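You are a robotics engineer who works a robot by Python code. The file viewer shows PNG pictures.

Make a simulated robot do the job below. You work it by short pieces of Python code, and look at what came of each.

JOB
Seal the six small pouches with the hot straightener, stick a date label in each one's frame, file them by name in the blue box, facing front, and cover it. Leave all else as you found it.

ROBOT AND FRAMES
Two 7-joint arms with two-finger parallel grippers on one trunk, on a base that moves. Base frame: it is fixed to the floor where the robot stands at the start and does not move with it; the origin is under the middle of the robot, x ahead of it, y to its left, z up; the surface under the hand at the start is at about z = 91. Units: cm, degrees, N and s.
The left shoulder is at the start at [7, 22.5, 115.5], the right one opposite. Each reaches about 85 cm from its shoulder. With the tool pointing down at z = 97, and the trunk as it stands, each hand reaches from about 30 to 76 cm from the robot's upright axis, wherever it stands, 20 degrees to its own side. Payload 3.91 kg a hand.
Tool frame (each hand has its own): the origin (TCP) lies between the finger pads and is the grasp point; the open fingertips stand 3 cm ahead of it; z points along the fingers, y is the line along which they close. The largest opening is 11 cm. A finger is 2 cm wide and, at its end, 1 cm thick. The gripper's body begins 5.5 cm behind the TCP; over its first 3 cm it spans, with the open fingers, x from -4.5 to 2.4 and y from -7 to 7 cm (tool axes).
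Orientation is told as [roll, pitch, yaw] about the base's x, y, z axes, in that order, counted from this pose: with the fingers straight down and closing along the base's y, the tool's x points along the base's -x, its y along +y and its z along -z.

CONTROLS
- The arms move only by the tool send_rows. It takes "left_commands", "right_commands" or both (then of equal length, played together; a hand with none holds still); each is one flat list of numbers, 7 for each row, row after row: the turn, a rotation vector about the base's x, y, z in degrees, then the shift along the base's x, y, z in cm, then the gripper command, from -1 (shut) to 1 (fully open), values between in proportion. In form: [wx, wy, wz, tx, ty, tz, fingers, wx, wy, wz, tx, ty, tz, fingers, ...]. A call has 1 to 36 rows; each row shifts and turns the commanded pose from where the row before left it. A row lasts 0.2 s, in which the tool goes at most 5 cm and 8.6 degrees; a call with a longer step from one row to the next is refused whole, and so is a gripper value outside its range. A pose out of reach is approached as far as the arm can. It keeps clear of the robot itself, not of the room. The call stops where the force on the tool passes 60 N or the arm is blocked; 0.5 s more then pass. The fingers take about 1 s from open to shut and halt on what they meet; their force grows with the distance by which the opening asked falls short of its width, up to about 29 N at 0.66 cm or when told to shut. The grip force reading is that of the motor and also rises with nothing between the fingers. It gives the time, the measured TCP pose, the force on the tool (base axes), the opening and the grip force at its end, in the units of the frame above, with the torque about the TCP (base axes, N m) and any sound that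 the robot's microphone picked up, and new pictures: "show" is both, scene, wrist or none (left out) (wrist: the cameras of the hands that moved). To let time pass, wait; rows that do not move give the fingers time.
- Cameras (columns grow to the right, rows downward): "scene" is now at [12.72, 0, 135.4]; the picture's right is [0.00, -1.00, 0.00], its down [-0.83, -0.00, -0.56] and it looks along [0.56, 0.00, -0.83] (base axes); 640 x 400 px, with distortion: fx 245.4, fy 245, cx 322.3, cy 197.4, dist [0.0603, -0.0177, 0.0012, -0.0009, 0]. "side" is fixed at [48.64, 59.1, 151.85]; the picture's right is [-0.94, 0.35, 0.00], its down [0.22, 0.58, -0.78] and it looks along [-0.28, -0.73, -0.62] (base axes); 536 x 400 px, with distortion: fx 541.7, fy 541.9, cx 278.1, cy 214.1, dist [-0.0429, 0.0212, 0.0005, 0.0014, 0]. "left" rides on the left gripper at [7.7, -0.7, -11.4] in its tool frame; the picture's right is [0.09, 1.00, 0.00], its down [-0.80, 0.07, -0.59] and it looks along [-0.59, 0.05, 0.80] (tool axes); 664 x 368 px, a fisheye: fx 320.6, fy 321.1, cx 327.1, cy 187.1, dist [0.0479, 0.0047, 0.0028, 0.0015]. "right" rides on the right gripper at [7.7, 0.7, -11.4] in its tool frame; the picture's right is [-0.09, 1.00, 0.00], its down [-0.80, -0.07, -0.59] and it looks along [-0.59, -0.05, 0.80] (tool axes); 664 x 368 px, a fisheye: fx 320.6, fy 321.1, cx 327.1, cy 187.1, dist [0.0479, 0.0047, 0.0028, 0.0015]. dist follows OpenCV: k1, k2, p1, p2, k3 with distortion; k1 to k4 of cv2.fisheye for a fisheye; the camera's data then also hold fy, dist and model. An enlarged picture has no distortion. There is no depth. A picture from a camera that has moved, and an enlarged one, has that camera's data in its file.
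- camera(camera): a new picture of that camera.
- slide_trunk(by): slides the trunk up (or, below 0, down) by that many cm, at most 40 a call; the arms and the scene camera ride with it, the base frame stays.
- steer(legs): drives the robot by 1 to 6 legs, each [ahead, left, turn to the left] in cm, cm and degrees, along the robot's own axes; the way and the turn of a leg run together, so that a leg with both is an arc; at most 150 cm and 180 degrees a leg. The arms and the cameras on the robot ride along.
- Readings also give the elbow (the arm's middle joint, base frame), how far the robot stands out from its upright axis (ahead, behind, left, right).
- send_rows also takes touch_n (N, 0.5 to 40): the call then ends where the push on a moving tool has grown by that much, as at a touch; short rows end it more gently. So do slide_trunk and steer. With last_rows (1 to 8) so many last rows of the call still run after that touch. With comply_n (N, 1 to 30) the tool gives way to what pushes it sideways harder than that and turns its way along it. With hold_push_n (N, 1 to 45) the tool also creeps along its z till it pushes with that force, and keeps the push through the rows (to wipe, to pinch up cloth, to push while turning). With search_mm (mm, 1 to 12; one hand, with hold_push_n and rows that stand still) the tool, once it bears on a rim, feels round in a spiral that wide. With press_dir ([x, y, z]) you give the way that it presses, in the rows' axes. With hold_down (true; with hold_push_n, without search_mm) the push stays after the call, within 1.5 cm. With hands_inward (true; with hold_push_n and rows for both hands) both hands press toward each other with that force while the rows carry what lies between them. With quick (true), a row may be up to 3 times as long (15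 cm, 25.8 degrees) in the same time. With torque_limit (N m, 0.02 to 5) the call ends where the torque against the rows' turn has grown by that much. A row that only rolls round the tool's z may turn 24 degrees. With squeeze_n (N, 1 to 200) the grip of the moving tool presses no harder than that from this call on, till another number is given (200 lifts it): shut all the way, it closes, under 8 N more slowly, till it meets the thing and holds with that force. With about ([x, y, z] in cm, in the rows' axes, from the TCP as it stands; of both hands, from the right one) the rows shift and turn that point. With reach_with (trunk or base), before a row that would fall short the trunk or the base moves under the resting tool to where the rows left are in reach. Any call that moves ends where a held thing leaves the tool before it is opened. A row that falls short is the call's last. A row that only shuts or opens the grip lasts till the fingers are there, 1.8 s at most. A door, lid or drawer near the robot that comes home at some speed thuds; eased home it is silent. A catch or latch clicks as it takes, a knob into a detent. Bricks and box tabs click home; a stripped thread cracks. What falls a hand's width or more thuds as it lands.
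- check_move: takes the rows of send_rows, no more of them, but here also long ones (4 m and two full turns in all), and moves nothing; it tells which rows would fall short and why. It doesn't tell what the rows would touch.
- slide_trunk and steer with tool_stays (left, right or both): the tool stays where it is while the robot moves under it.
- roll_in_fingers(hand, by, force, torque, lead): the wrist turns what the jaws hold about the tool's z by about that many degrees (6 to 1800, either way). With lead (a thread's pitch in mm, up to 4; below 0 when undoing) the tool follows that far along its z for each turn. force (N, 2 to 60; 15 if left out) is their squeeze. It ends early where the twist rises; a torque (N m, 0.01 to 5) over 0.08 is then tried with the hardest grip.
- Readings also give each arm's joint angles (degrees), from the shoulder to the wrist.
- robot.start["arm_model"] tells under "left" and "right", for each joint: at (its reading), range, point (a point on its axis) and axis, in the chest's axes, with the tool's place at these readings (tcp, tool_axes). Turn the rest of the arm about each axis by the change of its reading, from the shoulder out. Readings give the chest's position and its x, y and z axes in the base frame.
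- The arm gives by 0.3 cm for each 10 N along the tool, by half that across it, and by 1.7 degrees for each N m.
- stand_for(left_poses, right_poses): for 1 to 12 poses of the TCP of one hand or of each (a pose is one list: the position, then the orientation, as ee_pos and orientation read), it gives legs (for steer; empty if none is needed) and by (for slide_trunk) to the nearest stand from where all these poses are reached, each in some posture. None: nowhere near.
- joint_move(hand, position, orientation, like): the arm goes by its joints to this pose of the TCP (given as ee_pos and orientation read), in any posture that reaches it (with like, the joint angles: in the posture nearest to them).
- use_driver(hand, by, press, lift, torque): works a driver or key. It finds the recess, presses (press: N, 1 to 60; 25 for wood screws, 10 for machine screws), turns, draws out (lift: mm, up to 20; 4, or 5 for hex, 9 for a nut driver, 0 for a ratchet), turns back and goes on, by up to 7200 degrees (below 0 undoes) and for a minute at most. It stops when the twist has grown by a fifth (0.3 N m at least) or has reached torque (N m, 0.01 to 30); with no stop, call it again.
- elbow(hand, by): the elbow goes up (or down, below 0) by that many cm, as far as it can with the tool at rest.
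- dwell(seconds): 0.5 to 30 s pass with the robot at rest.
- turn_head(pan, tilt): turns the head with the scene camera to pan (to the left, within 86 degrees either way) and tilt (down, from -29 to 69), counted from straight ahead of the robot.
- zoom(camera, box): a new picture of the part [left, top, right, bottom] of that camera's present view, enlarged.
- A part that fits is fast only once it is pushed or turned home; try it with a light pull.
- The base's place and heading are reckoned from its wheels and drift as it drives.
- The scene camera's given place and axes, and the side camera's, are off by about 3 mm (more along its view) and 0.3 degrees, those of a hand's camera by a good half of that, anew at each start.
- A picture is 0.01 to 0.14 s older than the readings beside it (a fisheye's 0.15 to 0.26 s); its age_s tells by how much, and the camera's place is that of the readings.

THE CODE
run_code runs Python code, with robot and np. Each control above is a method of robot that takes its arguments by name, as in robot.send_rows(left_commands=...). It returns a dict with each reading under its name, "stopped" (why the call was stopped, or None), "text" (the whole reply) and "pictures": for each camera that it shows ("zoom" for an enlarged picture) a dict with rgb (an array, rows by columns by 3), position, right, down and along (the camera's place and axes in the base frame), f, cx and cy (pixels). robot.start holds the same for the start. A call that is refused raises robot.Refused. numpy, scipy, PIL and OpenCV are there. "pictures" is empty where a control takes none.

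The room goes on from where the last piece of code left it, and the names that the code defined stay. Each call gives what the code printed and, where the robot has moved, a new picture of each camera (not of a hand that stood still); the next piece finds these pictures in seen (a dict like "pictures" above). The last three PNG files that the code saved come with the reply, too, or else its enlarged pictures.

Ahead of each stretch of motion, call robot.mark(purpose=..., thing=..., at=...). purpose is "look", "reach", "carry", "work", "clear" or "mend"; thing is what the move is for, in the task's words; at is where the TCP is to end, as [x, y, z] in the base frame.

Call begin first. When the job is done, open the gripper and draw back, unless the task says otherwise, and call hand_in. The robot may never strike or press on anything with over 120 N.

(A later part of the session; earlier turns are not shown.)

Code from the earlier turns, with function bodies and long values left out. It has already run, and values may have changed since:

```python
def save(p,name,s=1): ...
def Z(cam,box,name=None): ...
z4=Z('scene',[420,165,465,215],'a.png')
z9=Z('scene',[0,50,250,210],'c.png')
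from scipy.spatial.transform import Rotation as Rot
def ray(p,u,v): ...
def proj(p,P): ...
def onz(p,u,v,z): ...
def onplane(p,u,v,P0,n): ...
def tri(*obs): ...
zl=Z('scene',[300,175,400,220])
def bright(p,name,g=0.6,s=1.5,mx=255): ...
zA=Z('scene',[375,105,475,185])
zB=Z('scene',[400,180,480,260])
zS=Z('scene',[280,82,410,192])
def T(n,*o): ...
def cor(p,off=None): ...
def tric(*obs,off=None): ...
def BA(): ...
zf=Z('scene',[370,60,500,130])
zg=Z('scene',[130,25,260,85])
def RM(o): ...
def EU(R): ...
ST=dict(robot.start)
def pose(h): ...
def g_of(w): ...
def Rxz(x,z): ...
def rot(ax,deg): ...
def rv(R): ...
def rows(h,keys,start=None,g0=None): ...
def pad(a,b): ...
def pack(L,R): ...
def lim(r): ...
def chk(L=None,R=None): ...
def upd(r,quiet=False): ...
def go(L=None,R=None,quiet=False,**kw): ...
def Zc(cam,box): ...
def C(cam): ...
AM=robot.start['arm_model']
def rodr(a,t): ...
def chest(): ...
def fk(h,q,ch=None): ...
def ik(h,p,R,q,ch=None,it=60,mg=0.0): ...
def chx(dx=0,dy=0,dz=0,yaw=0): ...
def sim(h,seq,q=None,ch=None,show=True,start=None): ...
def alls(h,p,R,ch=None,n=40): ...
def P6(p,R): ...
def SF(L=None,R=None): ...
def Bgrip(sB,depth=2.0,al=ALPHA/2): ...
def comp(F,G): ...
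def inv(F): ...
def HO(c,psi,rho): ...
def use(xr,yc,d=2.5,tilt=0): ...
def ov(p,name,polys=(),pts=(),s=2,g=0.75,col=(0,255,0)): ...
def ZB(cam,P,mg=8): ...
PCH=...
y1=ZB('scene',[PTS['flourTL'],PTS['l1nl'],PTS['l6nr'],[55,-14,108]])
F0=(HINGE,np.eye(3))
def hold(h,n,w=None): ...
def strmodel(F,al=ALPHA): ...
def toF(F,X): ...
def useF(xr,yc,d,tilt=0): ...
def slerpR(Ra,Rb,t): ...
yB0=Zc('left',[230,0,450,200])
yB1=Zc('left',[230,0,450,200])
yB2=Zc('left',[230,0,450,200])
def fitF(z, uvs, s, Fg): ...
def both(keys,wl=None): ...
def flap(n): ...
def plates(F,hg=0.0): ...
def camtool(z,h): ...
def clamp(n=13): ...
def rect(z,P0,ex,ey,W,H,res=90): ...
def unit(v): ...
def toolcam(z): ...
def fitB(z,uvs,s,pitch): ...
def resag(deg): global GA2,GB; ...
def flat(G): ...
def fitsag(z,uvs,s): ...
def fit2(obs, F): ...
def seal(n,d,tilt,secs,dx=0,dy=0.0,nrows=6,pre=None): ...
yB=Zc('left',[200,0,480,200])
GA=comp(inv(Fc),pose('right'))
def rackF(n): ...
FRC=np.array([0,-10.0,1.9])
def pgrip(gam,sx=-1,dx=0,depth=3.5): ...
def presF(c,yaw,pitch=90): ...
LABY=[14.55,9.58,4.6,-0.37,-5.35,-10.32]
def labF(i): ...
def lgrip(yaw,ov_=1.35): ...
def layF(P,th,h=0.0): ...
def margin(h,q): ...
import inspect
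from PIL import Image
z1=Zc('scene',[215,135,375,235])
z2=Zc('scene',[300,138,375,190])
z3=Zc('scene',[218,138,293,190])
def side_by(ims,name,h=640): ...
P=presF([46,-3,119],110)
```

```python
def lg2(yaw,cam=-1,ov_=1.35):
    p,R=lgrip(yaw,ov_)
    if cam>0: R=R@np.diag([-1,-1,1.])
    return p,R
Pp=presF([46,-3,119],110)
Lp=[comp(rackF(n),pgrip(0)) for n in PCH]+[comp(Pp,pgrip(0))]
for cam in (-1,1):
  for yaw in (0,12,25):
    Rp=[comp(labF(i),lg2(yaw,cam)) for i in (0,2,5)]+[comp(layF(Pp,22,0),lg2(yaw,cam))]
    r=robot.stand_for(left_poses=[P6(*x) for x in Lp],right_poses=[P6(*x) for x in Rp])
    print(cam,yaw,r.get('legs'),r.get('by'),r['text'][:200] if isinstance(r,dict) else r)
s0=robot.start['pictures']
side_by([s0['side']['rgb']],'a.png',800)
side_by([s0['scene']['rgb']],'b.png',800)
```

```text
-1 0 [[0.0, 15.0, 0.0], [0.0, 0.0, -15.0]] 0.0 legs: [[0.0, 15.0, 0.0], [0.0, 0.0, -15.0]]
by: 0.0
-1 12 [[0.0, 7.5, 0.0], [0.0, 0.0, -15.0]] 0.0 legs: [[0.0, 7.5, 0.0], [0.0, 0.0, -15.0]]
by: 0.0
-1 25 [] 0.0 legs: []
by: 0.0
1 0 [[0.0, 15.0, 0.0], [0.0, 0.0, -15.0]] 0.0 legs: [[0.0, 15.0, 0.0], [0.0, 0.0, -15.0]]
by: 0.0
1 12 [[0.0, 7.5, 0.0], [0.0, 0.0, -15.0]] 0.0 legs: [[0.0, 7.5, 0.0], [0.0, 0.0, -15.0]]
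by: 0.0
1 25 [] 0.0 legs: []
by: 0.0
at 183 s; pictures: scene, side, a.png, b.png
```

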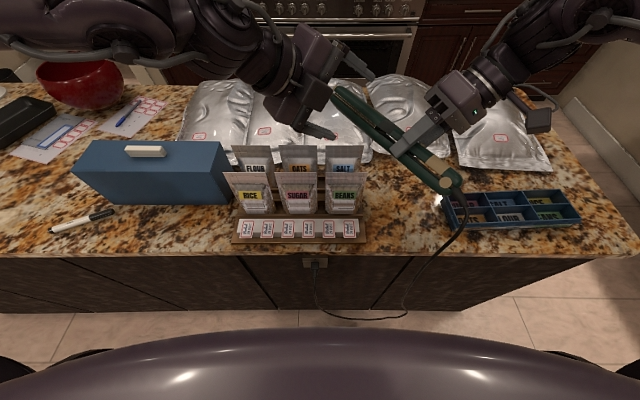

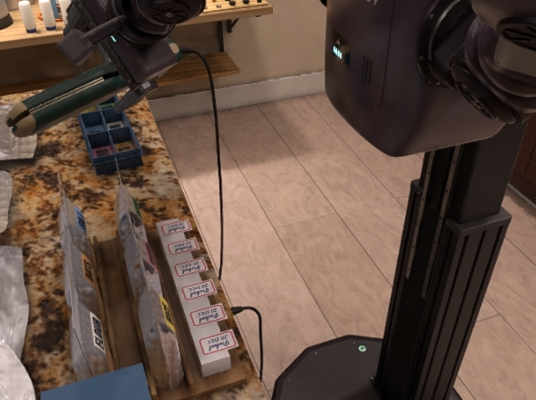

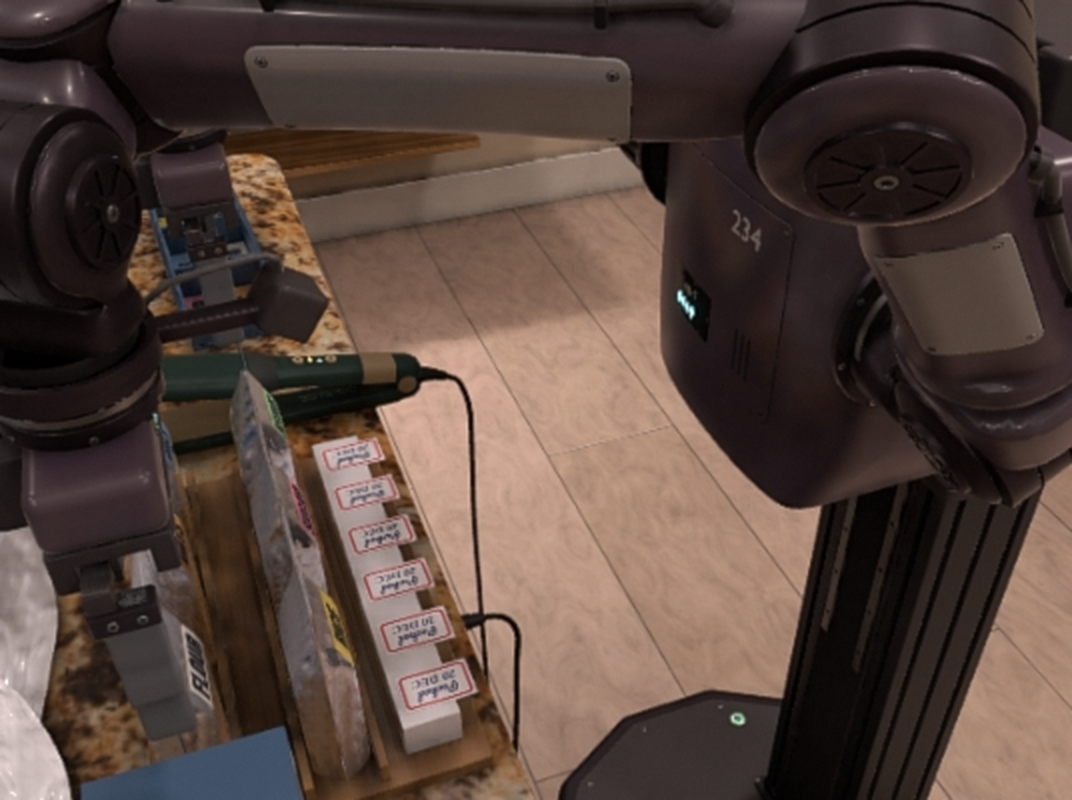

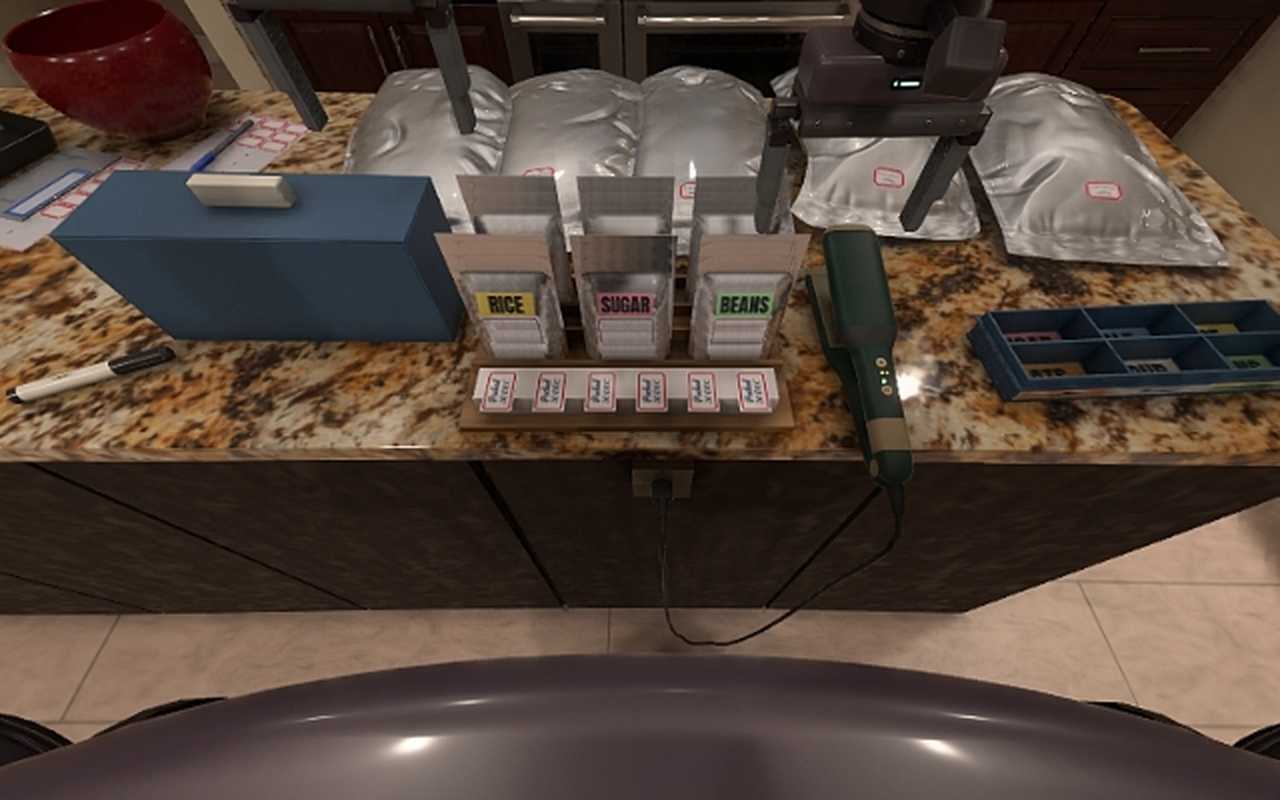

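```python
def grid(ims,name,w=700,cols=2):
    o=[np.array(Image.fromarray(i).resize((w,int(i.shape[0]*w/i.shape[1])),Image.LANCZOS)) for i in ims]
    H=max(x.shape[0] for x in o)
    o=[np.pad(x,((0,H-x.shape[0]),(0,0),(0,0))) for x in o]
    while len(o)%cols: o.append(np.zeros_like(o[0]))
    Image.fromarray(np.vstack([np.hstack(o[i:i+cols]) for i in range(0,len(o),cols)])).save(name)
grid([z4['rgb'],zl['rgb'],zf['rgb'],zg['rgb']],'a.png',800)
grid([zA['rgb'],zB['rgb'],zS['rgb'],z9['rgb']],'b.png',800)
```

```text
at 183 s; pictures: a.png, b.png
```

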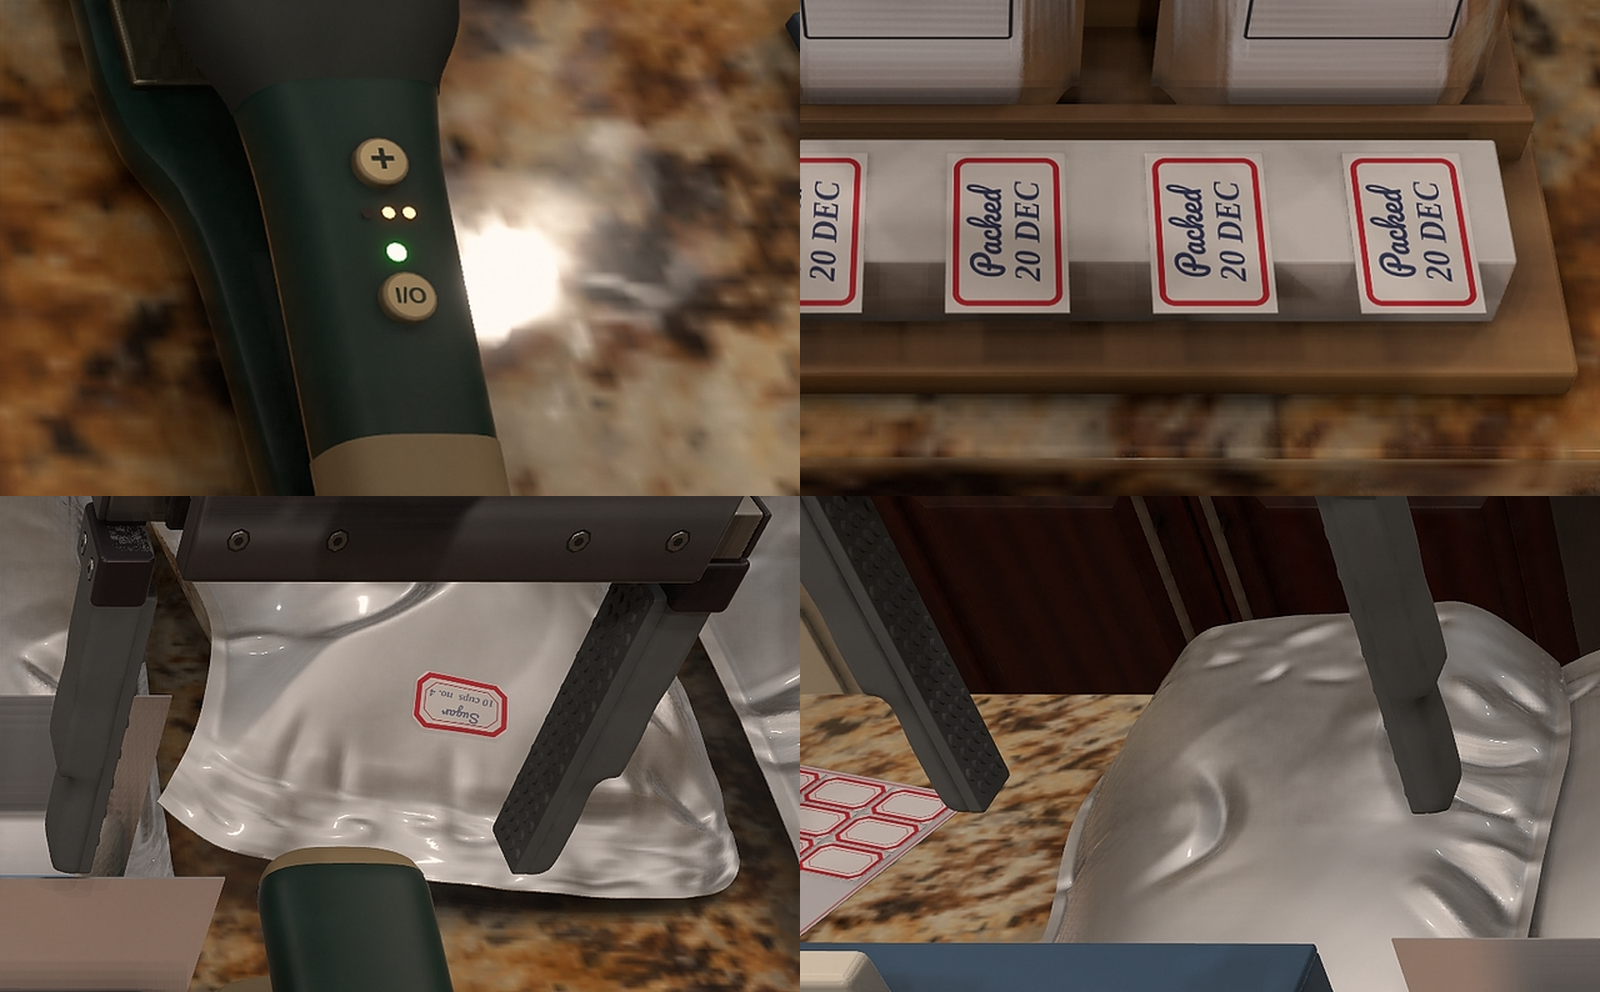

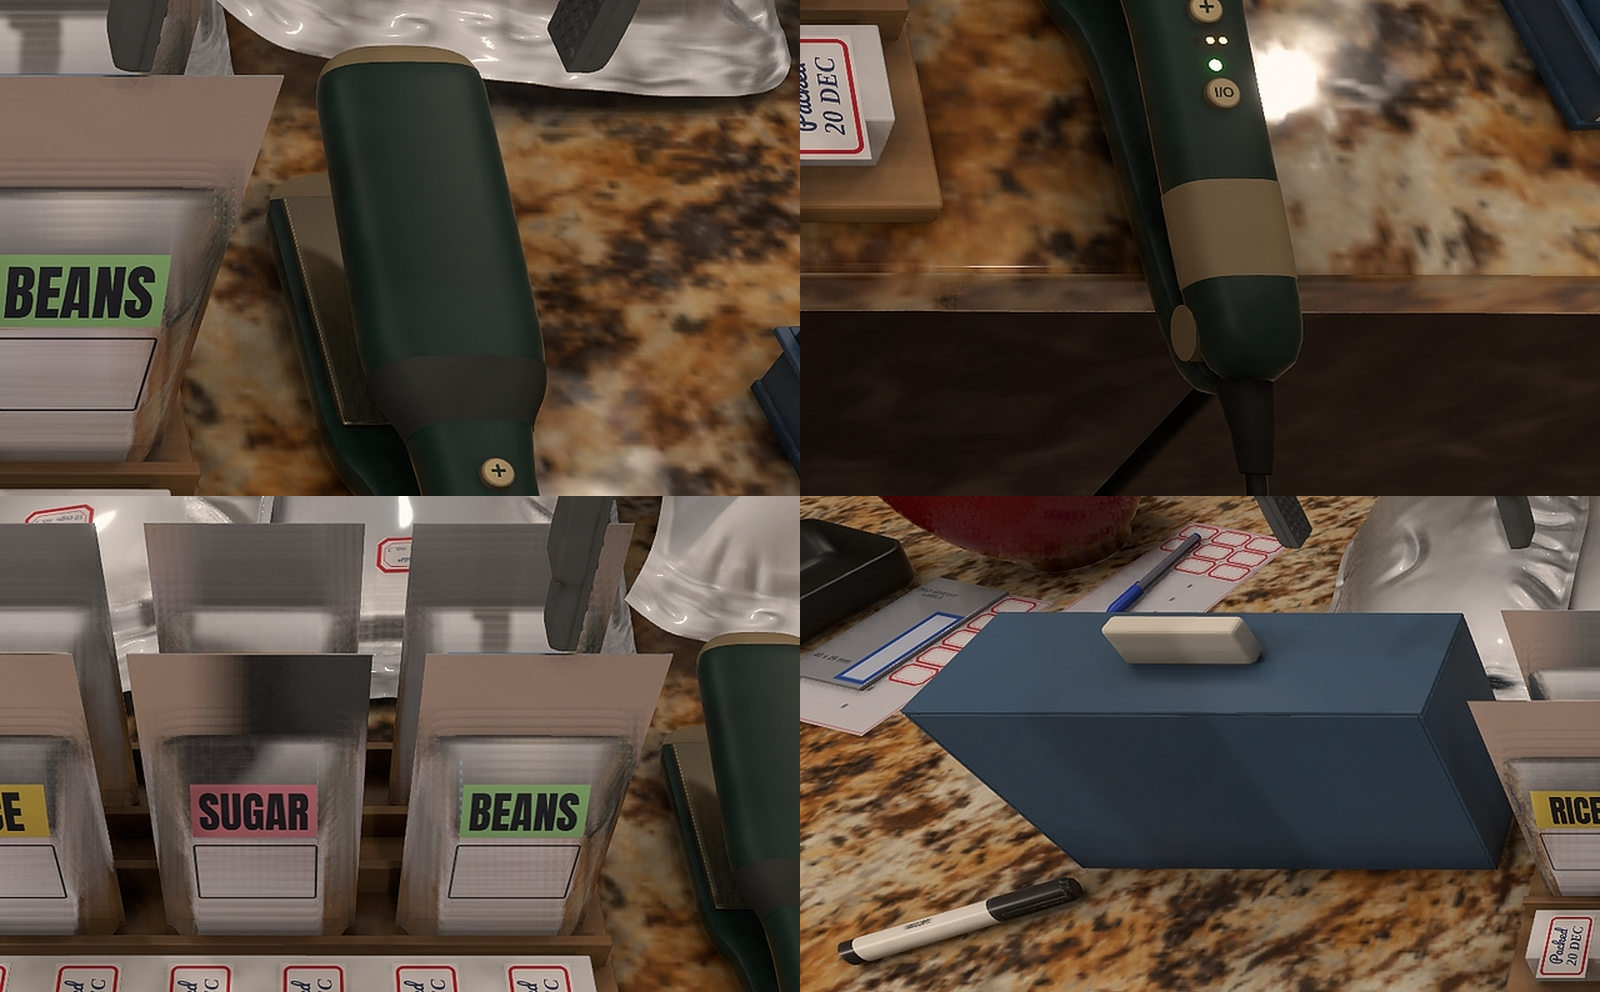

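```python
def play(h,rw,start=None):
    p,R=pose(h) if start is None else start
    p=np.array(p,float); out=[]
    for r in np.array(rw).reshape(-1,7):
        R=Rot.from_rotvec(np.radians(r[:3])).as_matrix()@R; p=p+r[3:6]; out.append((p.copy(),R.copy()))
    return out
Tg=comp(F0,GA); print(P6(*Tg))
Fc=comp(pose('right'),inv(GA)); print(P6(*Fc))
Ra=pose('right')[1]
Rk=rows('right',[(3,[42.8,-21.3,119.0],slerpR(Ra,Tg[1],0.45),None),(3,[42.1,-22.5,112.5],slerpR(Ra,Tg[1],0.85),None),(3,[41.87,-22.68,102.5],Tg[1],None),(3,Tg[0]+[0,0,1.0],Tg[1],None)])
Gp=comp(rackF('RICE'),pgrip(0)); La=pose('left')[1]
Lk=rows('left',[(5,[46.8,3.0,125.5],slerpR(La,Gp[1],0.45),5.5),(7,Gp[0]+[0,0,7.0],Gp[1],2.6)])
box=np.array([[x,y,z] for x in np.linspace(0,27.5,12) for y in (-2.3,2.3) for z in (-2.1,2.1)])
for (p,R),(pl,Rl) in zip(play('right',Rk),play('left',Lk)):
    F=comp((p,R),inv(GA)); X=F[0]+box@F[1].T
    d=np.maximum(np.maximum(np.array([45,-13.7,90])-X,X-np.array([57.6,18,108.3])),0)
    tip=pl+3*Rl[:,2]
    print(p,np.round(EU(R),0),'clr',np.linalg.norm(d,axis=1).min().round(1),'L',pl,np.linalg.norm(X-tip,axis=1).min().round(1))
chk(Lk,Rk)
```

```text
[41.83725749131776, -22.675473624823415, 94.54583870480992, 0.2396457760517105, -12.140719360873039, 0.04402627495119442]
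[35.615262056920955, -22.94312029283109, 119.47724796965709, 140.21970856182142, 0.2733013796851604, -144.38969268058463]
[ 43.22 -19.4  120.23] [36. -9. 25.] clr 7.5 L [ 46.46  -5.1  126.17] 7.1
[ 43.02 -20.46 119.72] [29. -8. 20.] clr 6.6 L [ 46.54  -3.24 126.06] 10.5
[ 42.8 -21.3 119. ] [22. -8. 15.] clr 6.5 L [ 46.63  -1.08 125.92] 14.4
[ 42.55 -21.83 117.53] [16. -9. 11.] clr 5.7 L [ 46.72   1.1  125.73] 18.3
[ 42.29 -22.26 115.17] [ 10. -10.   7.] clr 4.4 L [ 46.8   3.  125.5] 21.9
[ 42.1 -22.5 112.5] [  6. -11.   4.] clr 4.6 L [ 46.86   4.74 124.77] 25.0
[ 41.99 -22.59 109.35] [  3. -11.   2.] clr 5.5 L [ 46.93   6.56 123.29] 27.8
[ 41.91 -22.66 105.72] [  1. -12.   1.] clr 6.3 L [ 46.99   8.37 121.35] 30.5
[ 41.87 -22.68 102.5 ] [  0. -12.   0.] clr 6.6 L [ 47.05  10.05 119.24] 32.8
[ 41.85 -22.68  99.64] [  0. -12.   0.] clr 6.6 L [ 47.1   11.51 117.24] 34.6
[ 41.84 -22.68  97.05] [  0. -12.   0.] clr 6.6 L [ 47.14  12.64 115.65] 36.1
[ 41.84 -22.68  95.55] [  0. -12.   0.] clr 6.5 L [ 47.16  13.33 114.75] 37.0
rows (12, np.float64(7.9), np.float64(2.7)) (12, np.float64(9.0), np.float64(3.6))
every row is in reach
at 183 s; pictures: scene, side
```

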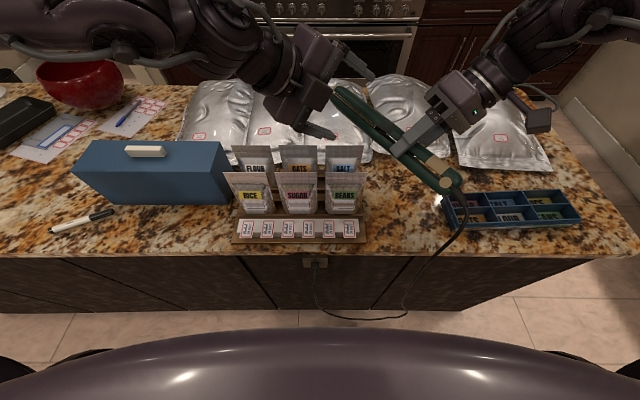

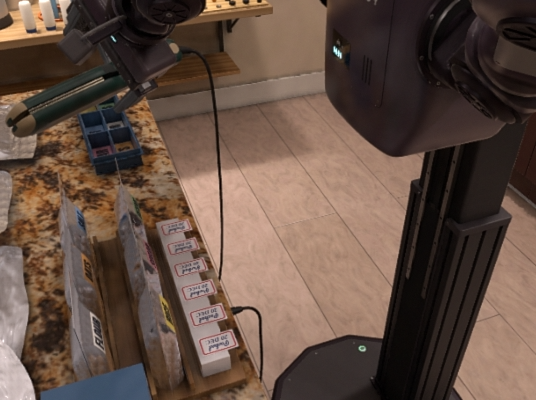

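```python
Rk=rows('right',[(4,[42.8,-21.3,119.0],slerpR(Ra,Tg[1],0.45),None),(3,[42.1,-22.5,112.5],slerpR(Ra,Tg[1],0.85),None),(3,[41.87,-22.68,102.5],Tg[1],None),(4,Tg[0]+[0,0,1.0],Tg[1],None)])
Lk=rows('left',[(6,[46.8,3.0,125.5],slerpR(La,Gp[1],0.45),5.5),(8,Gp[0]+[0,0,7.0],Gp[1],2.6)])
print(lim(Rk),lim(Lk))
robot.mark(purpose='carry',thing='straightener',at=[41.8,-22.7,94.6])
r=go(Lk,Rk)
z=Zc('scene',[350,150,450,260]); zs=Zc('side',[60,140,260,290])
side_by([z['rgb']],'a.png',700); side_by([zs['rgb']],'b.png',700)
```

```text
(14, np.float64(7.9), np.float64(3.7)) (14, np.float64(6.6), np.float64(2.4))
t 187.0 stopped: None
  left [47.37, 13.36, 114.6] [-0.2, -0.4, -89.9] F [-0.2, -0.4, 0.8] M [-0.01, 0.01, -0.02] w 2.58 gf 0.0 q [136.5, 32.7, -130.6, 107.1, -66.8, 32.8, 67.3]
  right [41.65, -22.71, 95.59] [0.1, -12.4, 0.2] F [1.6, -1.3, -0.4] M [-0.01, -0.23, -0.05] w 3.6 gf 29.0 q [101.0, 48.6, -121.3, 122.0, -62.1, -17.4, 159.0]
  > left joints allow a turn about the tool's z of: [240.0, -110.0]
  > right joints allow a turn about the tool's z of: [10.0, -340.0]
at 187 s; pictures: scene, right, left, side, a.png, b.png
```

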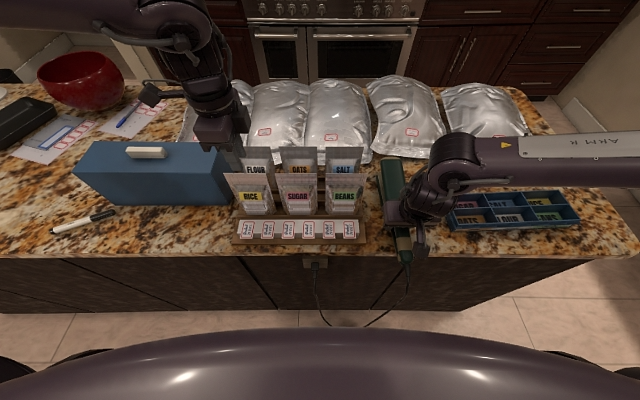

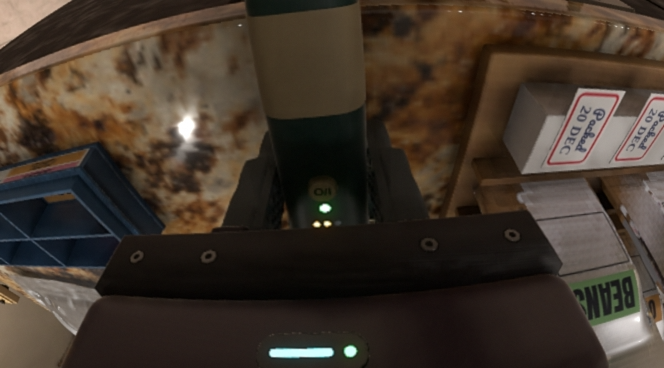

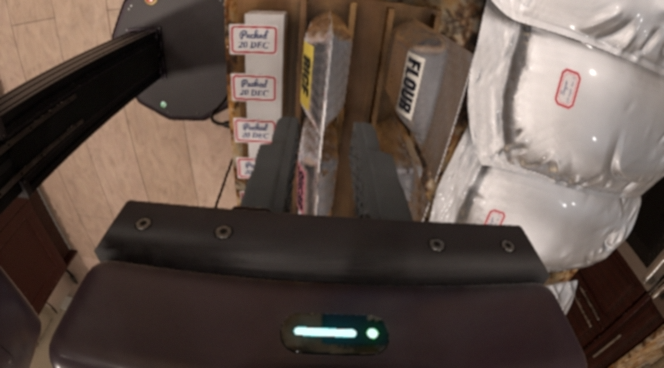

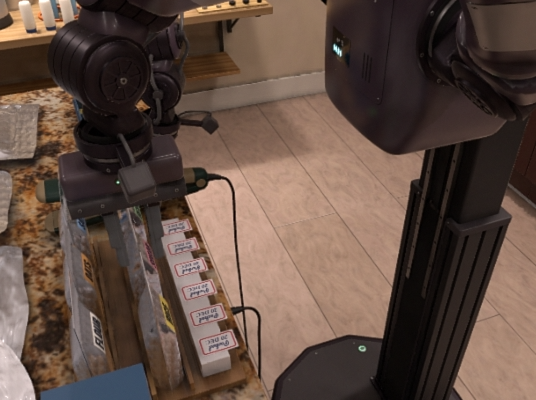

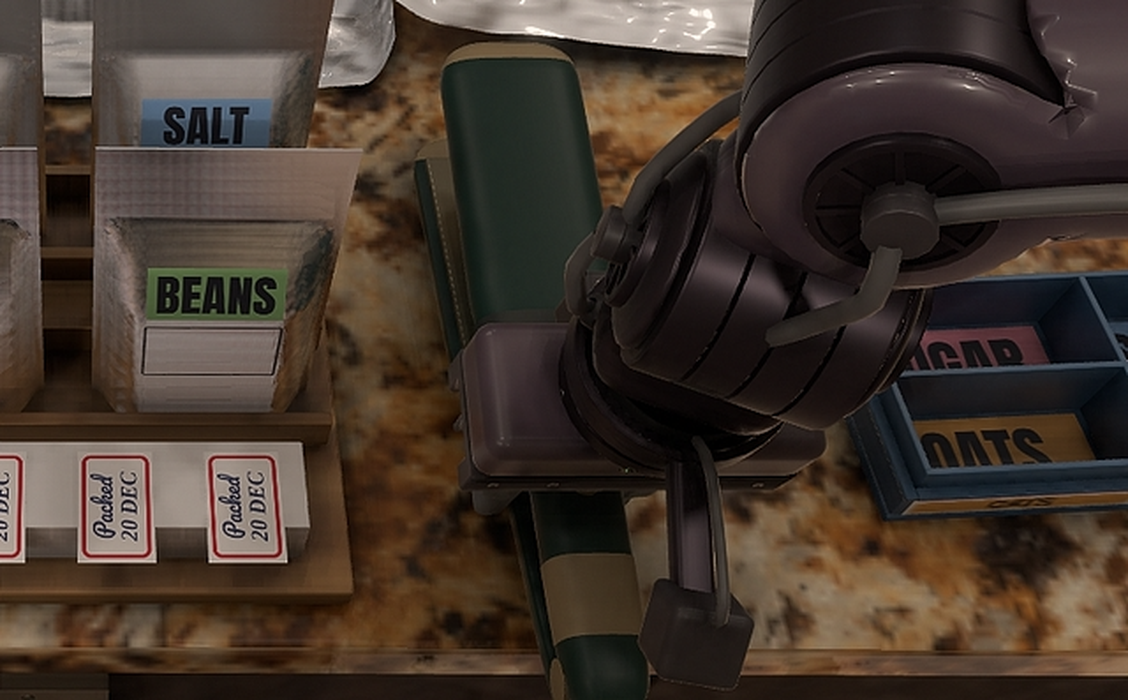

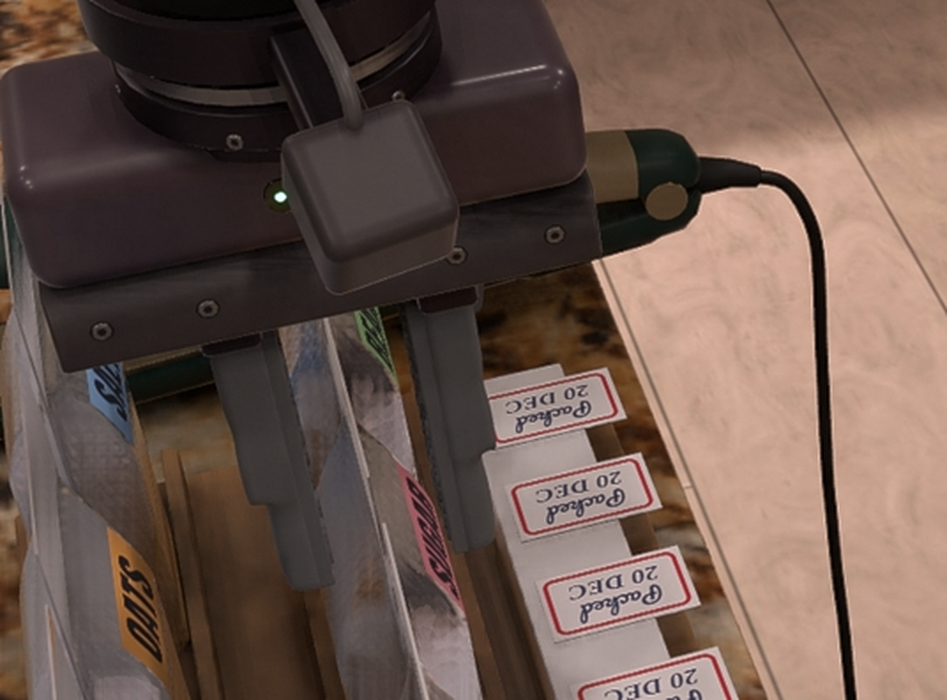

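```python
Rk=rows('right',[(4,Tg[0]+[0.1,0,-0.15],Tg[1],None)])
r=go(None,Rk,touch_n=3.5)
zs=Zc('side',[60,140,260,290]); side_by([zs['rgb']],'b.png',700)
```

```text
t 191.5 stopped: None
  left [47.39, 13.4, 114.58] [-0.2, -0.4, -89.9] F [-1.1, -0.6, 0.4] M [0.0, 0.0, -0.02] w 2.58 gf 0.1 q [136.4, 32.6, -130.7, 107.0, -66.7, 32.8, 67.3]
  right [41.94, -22.97, 94.54] [0.2, -12.3, 0.5] F [-0.6, 0.4, 0.1] M [0.03, -0.19, 0.17] w 3.6 gf 29.3 q [99.5, 48.4, -121.7, 120.5, -60.5, -18.3, 157.2]
  > right joints allow a turn about the tool's z of: [20.0, -330.0]
at 192 s; pictures: scene, right, side, b.png
```

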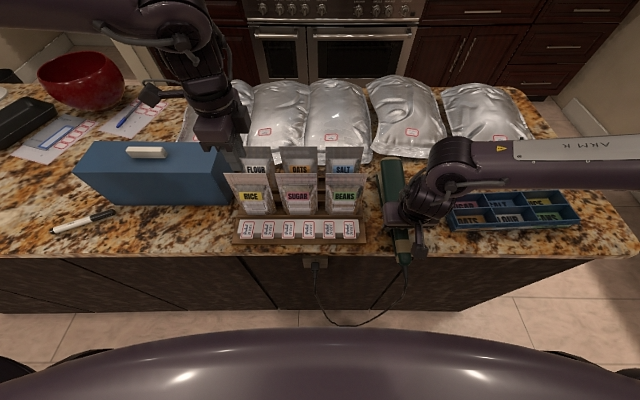

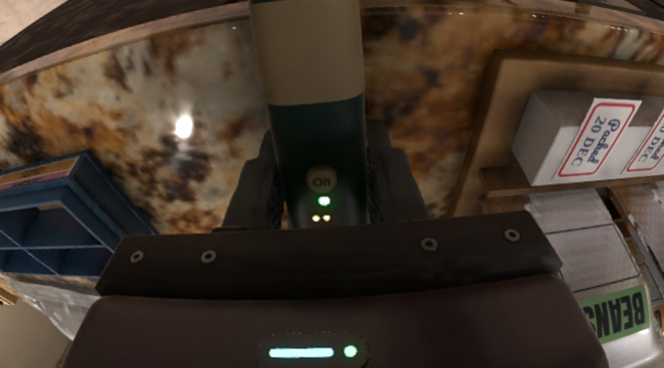

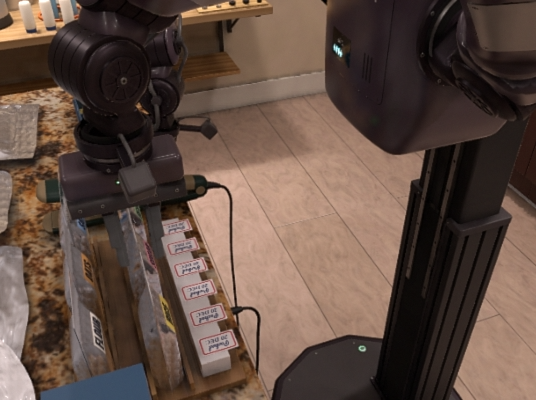

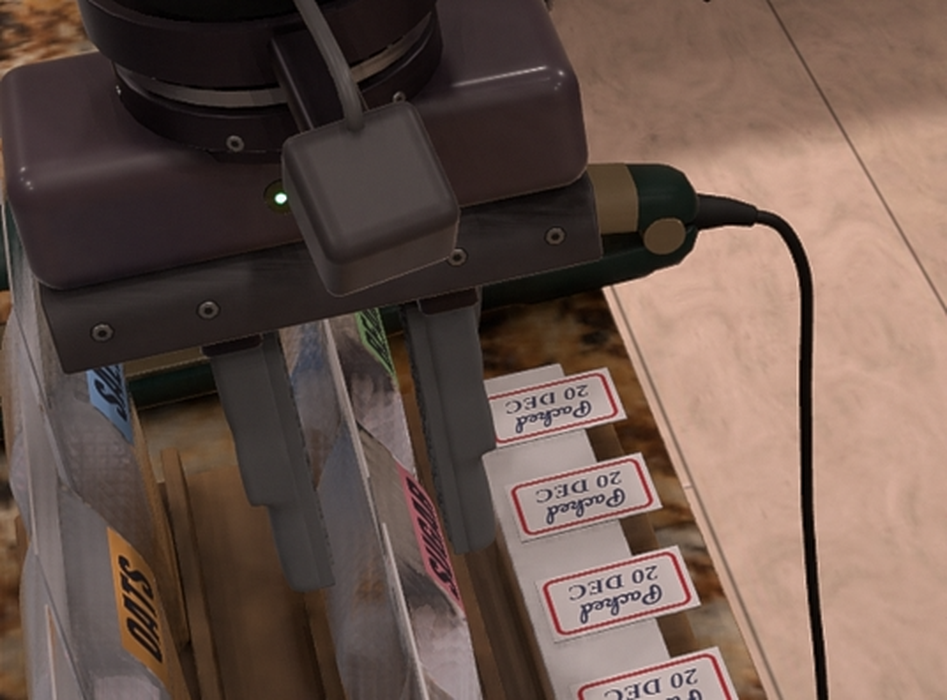

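```python
zl_=ZB('left',flap('RICE'),25)
ov(zl_,'a.png',polys=[flap('RICE')],s=1.5)
zs_=ZB('scene',flap('RICE'),8)
ov(zs_,'b.png',polys=[flap('RICE')],s=2)
p0,R0=pose('right')
pr=p0-9.5*R0[:,2]
for cam in (1,-1):
  for yaw in (10,25):
    G=comp(labF(5),lg2(yaw,cam)); pre=G[0]-4*G[1][:,2]
    print('cam',cam,'yaw',yaw,np.round(EU(G[1])),np.round(rv(G[1]@R0.T)))
    Rk=rows('right',[(3,pr,R0,None),(8,[35,-18,107],slerpR(R0,G[1],0.5),None),(8,pre,G[1],None),(2,G[0],G[1],None)])
    chk(None,Rk)
```

```text
cam 1 yaw 10 [ 90.   1. -68.] [ 79. -52. -53.]
rows None (21, np.float64(9.0), np.float64(4.1))
right hand would fall short: row 9, 10, 11, 12, 13, 14, 15, 16, 17, 18, 19, 20 (row 9: joint 4, 7 at its end (1 is at the shoulder); short by 0.6 cm and 4.0 degrees; another posture of the arm reaches the last pose; with reach_with the robot looks for a place from which the rows are in reach)
cam 1 yaw 25 [ 90.   1. -53.] [ 83. -41. -42.]
rows None (21, np.float64(8.4), np.float64(4.1))
right hand would fall short: row 10, 12, 13 (row 10: joint 4 at its end (1 is at the shoulder); short by 1.0 cm and 7.0 degrees; another posture of the arm reaches the last pose; with reach_with the robot looks for a place from which the rows are in reach)
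cam -1 yaw 10 [-90.  -1.  88.] [-70. -68.  67.]
rows None (21, np.float64(9.8), np.float64(4.1))
right hand would fall short: row 8, 9, 10, 11, 12, 13, 14, 15, 16, 17, 18, 19, 20, 21 (row 8: joint 5, 7 at its end (1 is at the shoulder); short by 1.0 cm and 8.0 degrees; another posture of the arm reaches the last pose; with reach_with the robot looks for a place from which the rows are in reach)
cam -1 yaw 25 [-90.  -1. 103.] [-62. -79.  78.]
rows None (21, np.float64(10.6), np.float64(4.1))
right hand would fall short: row 8, 9, 10, 11, 12, 13, 14, 15, 16, 17, 18, 19, 20, 21 (row 8: joint 5, 7 at its end (1 is at the shoulder); short by 0.7 cm and 5.0 degrees; another posture of the arm reaches the last pose; with reach_with the robot looks for a place from which the rows are in reach)
at 192 s; pictures: scene, side, a.png, b.png
```

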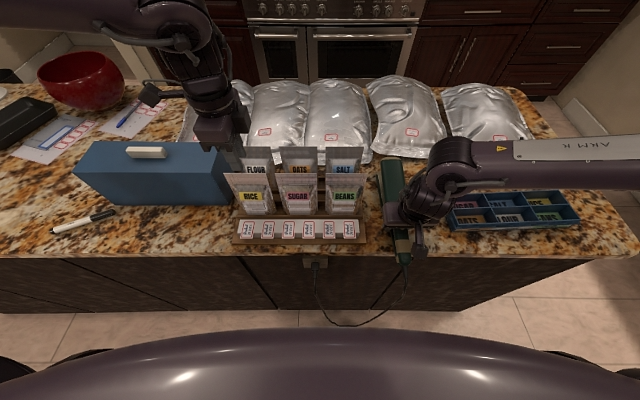

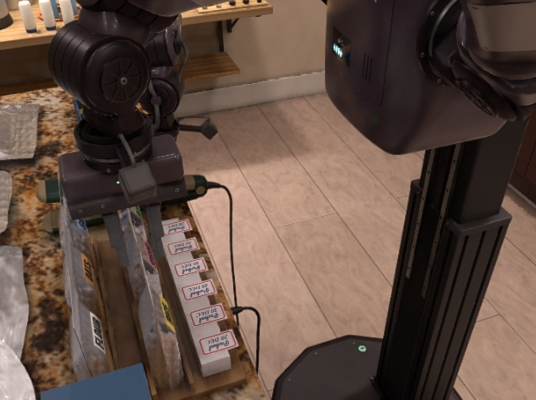

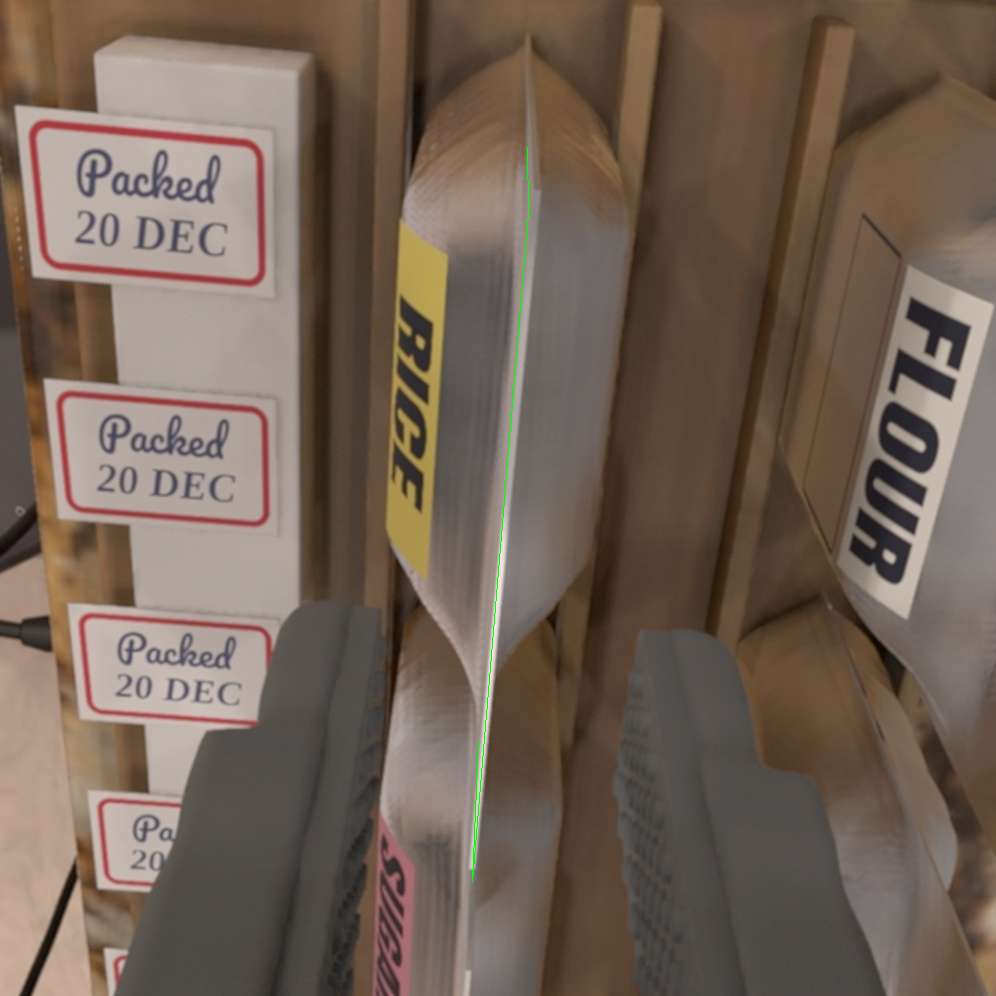

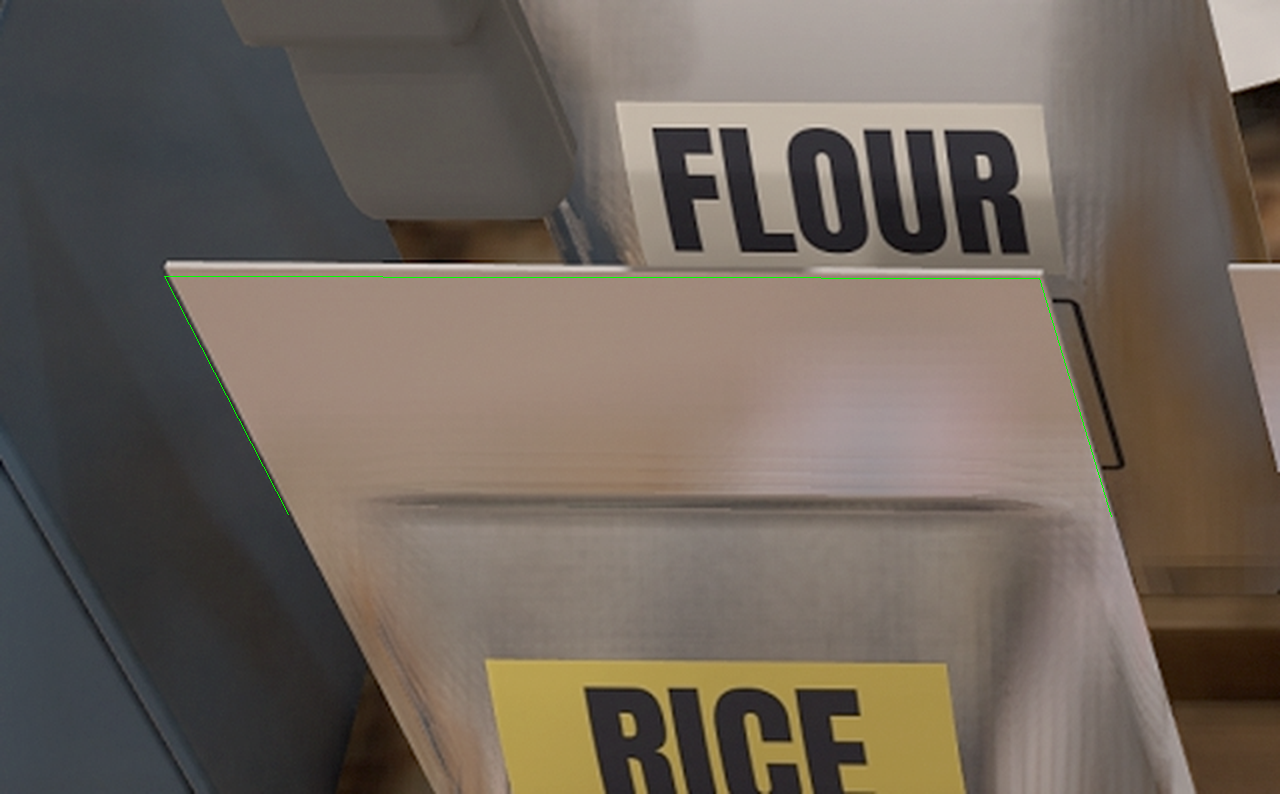

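```python
def gridpts(lo,hi,st=1.0):
    ax=[np.linspace(a,b,max(2,int(np.ceil((b-a)/st))+1)) for a,b in zip(lo,hi)]
    return np.array(np.meshgrid(*ax,indexing='ij')).reshape(3,-1).T
_BODY=gridpts([-4.5,-7,-11.5],[2.4,7,-5.5],1.4)
_CAM=gridpts([5.6,-2.4,-14.5],[10.4,2.4,-9.8],1.2)
_WR=np.array([[4.6*np.cos(a),4.6*np.sin(a),z] for a in np.linspace(0,6.28,12) for z in np.linspace(-24,-12,7)])
def gparts(w):
    f=[]
    for s in (1,-1):
        a=gridpts([-1,w/2,0.5],[1,w/2+1.0,3],0.6); b=gridpts([-1,w/2,-5.5],[1,w/2+1.6,0.5],1.0)
        f.append(np.vstack([a,b])*[1,s,1])
    return {'fing':np.vstack(f),'body':_BODY,'cam':_CAM,'wrist':_WR}
OB={'counter':([36.2,-95,0],[110,110,91]),'rack':([37.9,-15.2,91],[58.5,19,92]),'bar':([39.47,-13,92],[43.1,17.3,95.1]),
    'rails':([44.5,-15.2,92],[58.3,19,94.3]),'str':([30.5,-25.2,91],[61,-20.2,95.4]),'str2':([38,-25.2,91],[48,-20.2,98.5]),'str3':([48,-25.2,91],[61,-20.2,101.2]),
    'cord':([25,-23.4,80],[31,-21.9,94.6]),'lid':([50,22.3,91],[59.8,53.3,107.6]),'box':([41.3,-67.8,91],[53.3,-36.3,95]),'bags':([62,-60,91],[100,40,101]),'plug':([29,-3.5,78],[36.2,0.5,85])}
for n,(x,y) in PCH.items():
    OB[n]=([x-1.9,y-4.6,92],[x+1.9,y+4.6,104.2]); OB[n+'f']=([x-.1,y-4.6,104],[x+.1,y+4.6,108.25])
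for i,y in enumerate(LABY): OB['lab%d'%i]=([37.87,y-1.5,95.1],[42.66,y+1.5,95.2])
def pouchpts(F):
    X=np.vstack([gridpts([-4.58,-16.25,-1.9],[4.58,-4.1,1.9],1.3),gridpts([-4.58,-4.1,-.05],[4.58,0,.05],1.3)])
    return F[0]+X@F[1].T
def clrp(parts,skip=()):
    out=[]
    for pn,X in parts.items():
        for on,(lo,hi) in OB.items():
            if on in skip or (pn,on) in skip: continue
            d=np.maximum(np.maximum(np.array(lo)-X,X-np.array(hi)),0)
            out.append((round(float(np.linalg.norm(d,axis=1).min()),1),pn,on))
    return sorted(out)
def world(p,R,w): return {k:p+X@R.T for k,X in gparts(w).items()}
def audit(h,rw,skip=(),held=None,start=None,q=None,top=2,ch=None):
    q=np.array(ST[h+'_joint angles'] if q is None else q,float)
    rw=np.array(rw).reshape(-1,7)
    for i,((p,R),r) in enumerate(zip(play(h,rw,start),rw)):
        W=world(p,R,(r[6]+1)*5.5)
        if held is not None: W['held']=pouchpts(comp((p,R),inv(held)))
        o=ik(h,p,R,q,ch); q=o[0]
        print(i+1,p,np.round(EU(R)),np.round(q),np.round(o[1:3],1) if len(o)>2 else '',clrp(W,skip)[:top])
    return q
print(ik('right',p0,R0,ST['right_joint angles']))
G=comp(labF(5),lg2(25,1)); pre=G[0]-4*G[1][:,2]
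Rk=rows('right',[(2,p0,R0,6.2),(3,p0-7.5*R0[:,2],R0,6.2),(6,[45,-21.5,106.5],slerpR(R0,G[1],0.42),4.0),(6,[39.5,-17,104],slerpR(R0,G[1],0.85),2.4),(5,pre,G[1],2.0)])
q=audit('right',Rk); chk(None,Rk)
```

```text
(array([  99.22,   48.04, -121.68,  119.42,  -60.22,  -17.66,  156.65]), np.float64(0.0017441715539687893), np.float64(0.008686511879851774), array([[  7.  , -19.62, 130.21],
       [  6.99, -26.62, 130.21],
       [ 12.93, -33.32, 131.17],
       [ 28.19, -47.8 , 132.59],
       [ 38.42, -23.99, 120.53],
       [ 37.89, -23.07, 113.1 ],
       [ 39.06, -23.04, 107.73]]))
1 [ 41.94 -22.97  94.54] [ 0. -5.  0.] [  99.   50. -123.  123.  -57.  -25.  156.] [0. 0.] [(0.0, 'fing', 'str'), (0.0, 'fing', 'str2')]
2 [ 41.94 -22.97  94.54] [ 0.  0. -0.] [  99.   48. -122.  119.  -60.  -18.  157.] [0. 0.] [(0.3, 'fing', 'str'), (0.3, 'fing', 'str2')]
3 [ 41.53 -22.98  96.16] [ 0.  0. -0.] [ 101.   49. -121.  122.  -63.  -16.  158.] [0. 0.] [(0.3, 'fing', 'str'), (0.3, 'fing', 'str2')]
4 [ 40.76 -23.    99.41] [ 0.  0. -0.] [ 106.   51. -119.  126.  -67.  -13.  161.] [0. 0.] [(0.3, 'fing', 'str2'), (0.9, 'fing', 'str')]
5 [ 40.34 -23.01 101.87] [ 0.  0. -0.] [ 109.   52. -117.  128.  -70.  -10.  163.] [0. 0.] [(0.4, 'fing', 'str2'), (3.3, 'fing', 'str')]
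6 [ 40.69 -22.95 103.08] [ 2. -1. -1.] [ 110.   54. -116.  129.  -70.   -9.  163.] [0. 0.] [(1.4, 'fing', 'str2'), (4.4, 'body', 'BEANSf')]
7 [ 41.55 -22.79 104.18] [ 7. -3. -3.] [ 111.   58. -115.  130.  -67.   -9.  163.] [0. 0.] [(2.2, 'fing', 'str2'), (4.6, 'fing', 'str3')]
8 [ 42.67 -22.54 105.12] [13. -6. -7.] [ 110.   64. -114.  131.  -62.  -10.  162.] [0. 0.] [(2.7, 'fing', 'str2'), (3.7, 'fing', 'str3')]
9 [ 43.79 -22.23 105.85] [ 22.  -8. -12.] [ 109.   70. -114.  132.  -54.  -12.  160.] [0. 0.] [(2.8, 'fing', 'str3'), (3.2, 'fing', 'str2')]
10 [ 44.66 -21.87 106.33] [ 30. -10. -17.] [ 106.   75. -114.  133.  -45.  -14.  158.] [0. 0.] [(2.2, 'fing', 'str3'), (3.5, 'fing', 'str2')]
11 [ 45.  -21.5 106.5] [ 37. -11. -22.] [ 103.   80. -115.  134.  -35.  -16.  156.] [0. 0.] [(2.0, 'fing', 'str3'), (3.7, 'fing', 'str2')]
12 [ 44.75 -21.01 106.41] [ 45. -11. -26.] [  99.   83. -118.  136.  -25.  -18.  153.] [0. 0.] [(2.0, 'fing', 'str3'), (3.5, 'fing', 'BEANSf')]
13 [ 44.07 -20.33 106.16] [ 52. -10. -31.] [  94.   86. -121.  138.  -10.  -20.  147.] [0. 0.] [(2.3, 'fing', 'str3'), (3.2, 'fing', 'BEANSf')]
14 [ 43.09 -19.53 105.77] [ 60. -10. -36.] [  88.   86. -126.  139.    7.  -21.  141.] [0. 0.] [(2.8, 'fing', 'str3'), (3.1, 'fing', 'BEANSf')]
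15 [ 41.92 -18.66 105.26] [ 67.  -8. -40.] [  82.   83. -131.  139.   26.  -20.  134.] [0. 0.] [(2.7, 'body', 'str2'), (2.8, 'fing', 'BEANS')]
16 [ 40.68 -17.8  104.66] [ 73.  -6. -43.] [  74.   77. -135.  138.   43.  -18.  128.] [0. 0.] [(1.8, 'body', 'str2'), (3.0, 'fing', 'BEANS')]
17 [ 39.5 -17.  104. ] [ 77.  -5. -46.] [  68.   70. -137.  136.   57.  -17.  124.] [0. 0.] [(1.5, 'body', 'str2'), (2.7, 'body', 'str')]
18 [ 38.12 -16.17 102.72] [ 81.  -4. -48.] [  60.   63. -137.  133.   69.  -14.  121.] [0. 0.] [(1.2, 'body', 'str'), (2.4, 'body', 'cord')]
19 [ 36.41 -15.26 100.64] [ 84.  -2. -50.] [  52.   56. -136.  128.   79.  -11.  119.] [0. 0.] [(0.0, 'body', 'cord'), (0.0, 'body', 'str')]
20 [ 34.7  -14.39  98.32] [ 87.  -1. -51.] [  43.   51. -132.  122.   84.   -8.  118.] [0. 0.] [(0.0, 'body', 'cord'), (0.0, 'body', 'str')]
21 [ 33.27 -13.69  96.3 ] [ 89.  -0. -52.] [  32.   49. -124.  117.   84.   -3.  118.] [0. 0.] [(0.0, 'body', 'cord'), (0.3, 'body', 'str')]
22 [ 32.44 -13.28  95.15] [ 90.   1. -53.] [  27.   47. -120.  114.   84.   -1.  119.] [0. 0.] [(0.2, 'body', 'cord'), (1.3, 'body', 'str')]
rows None (22, np.float64(9.3), np.float64(3.3))
every row is in reach
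at 192 s; pictures: scene, side
```

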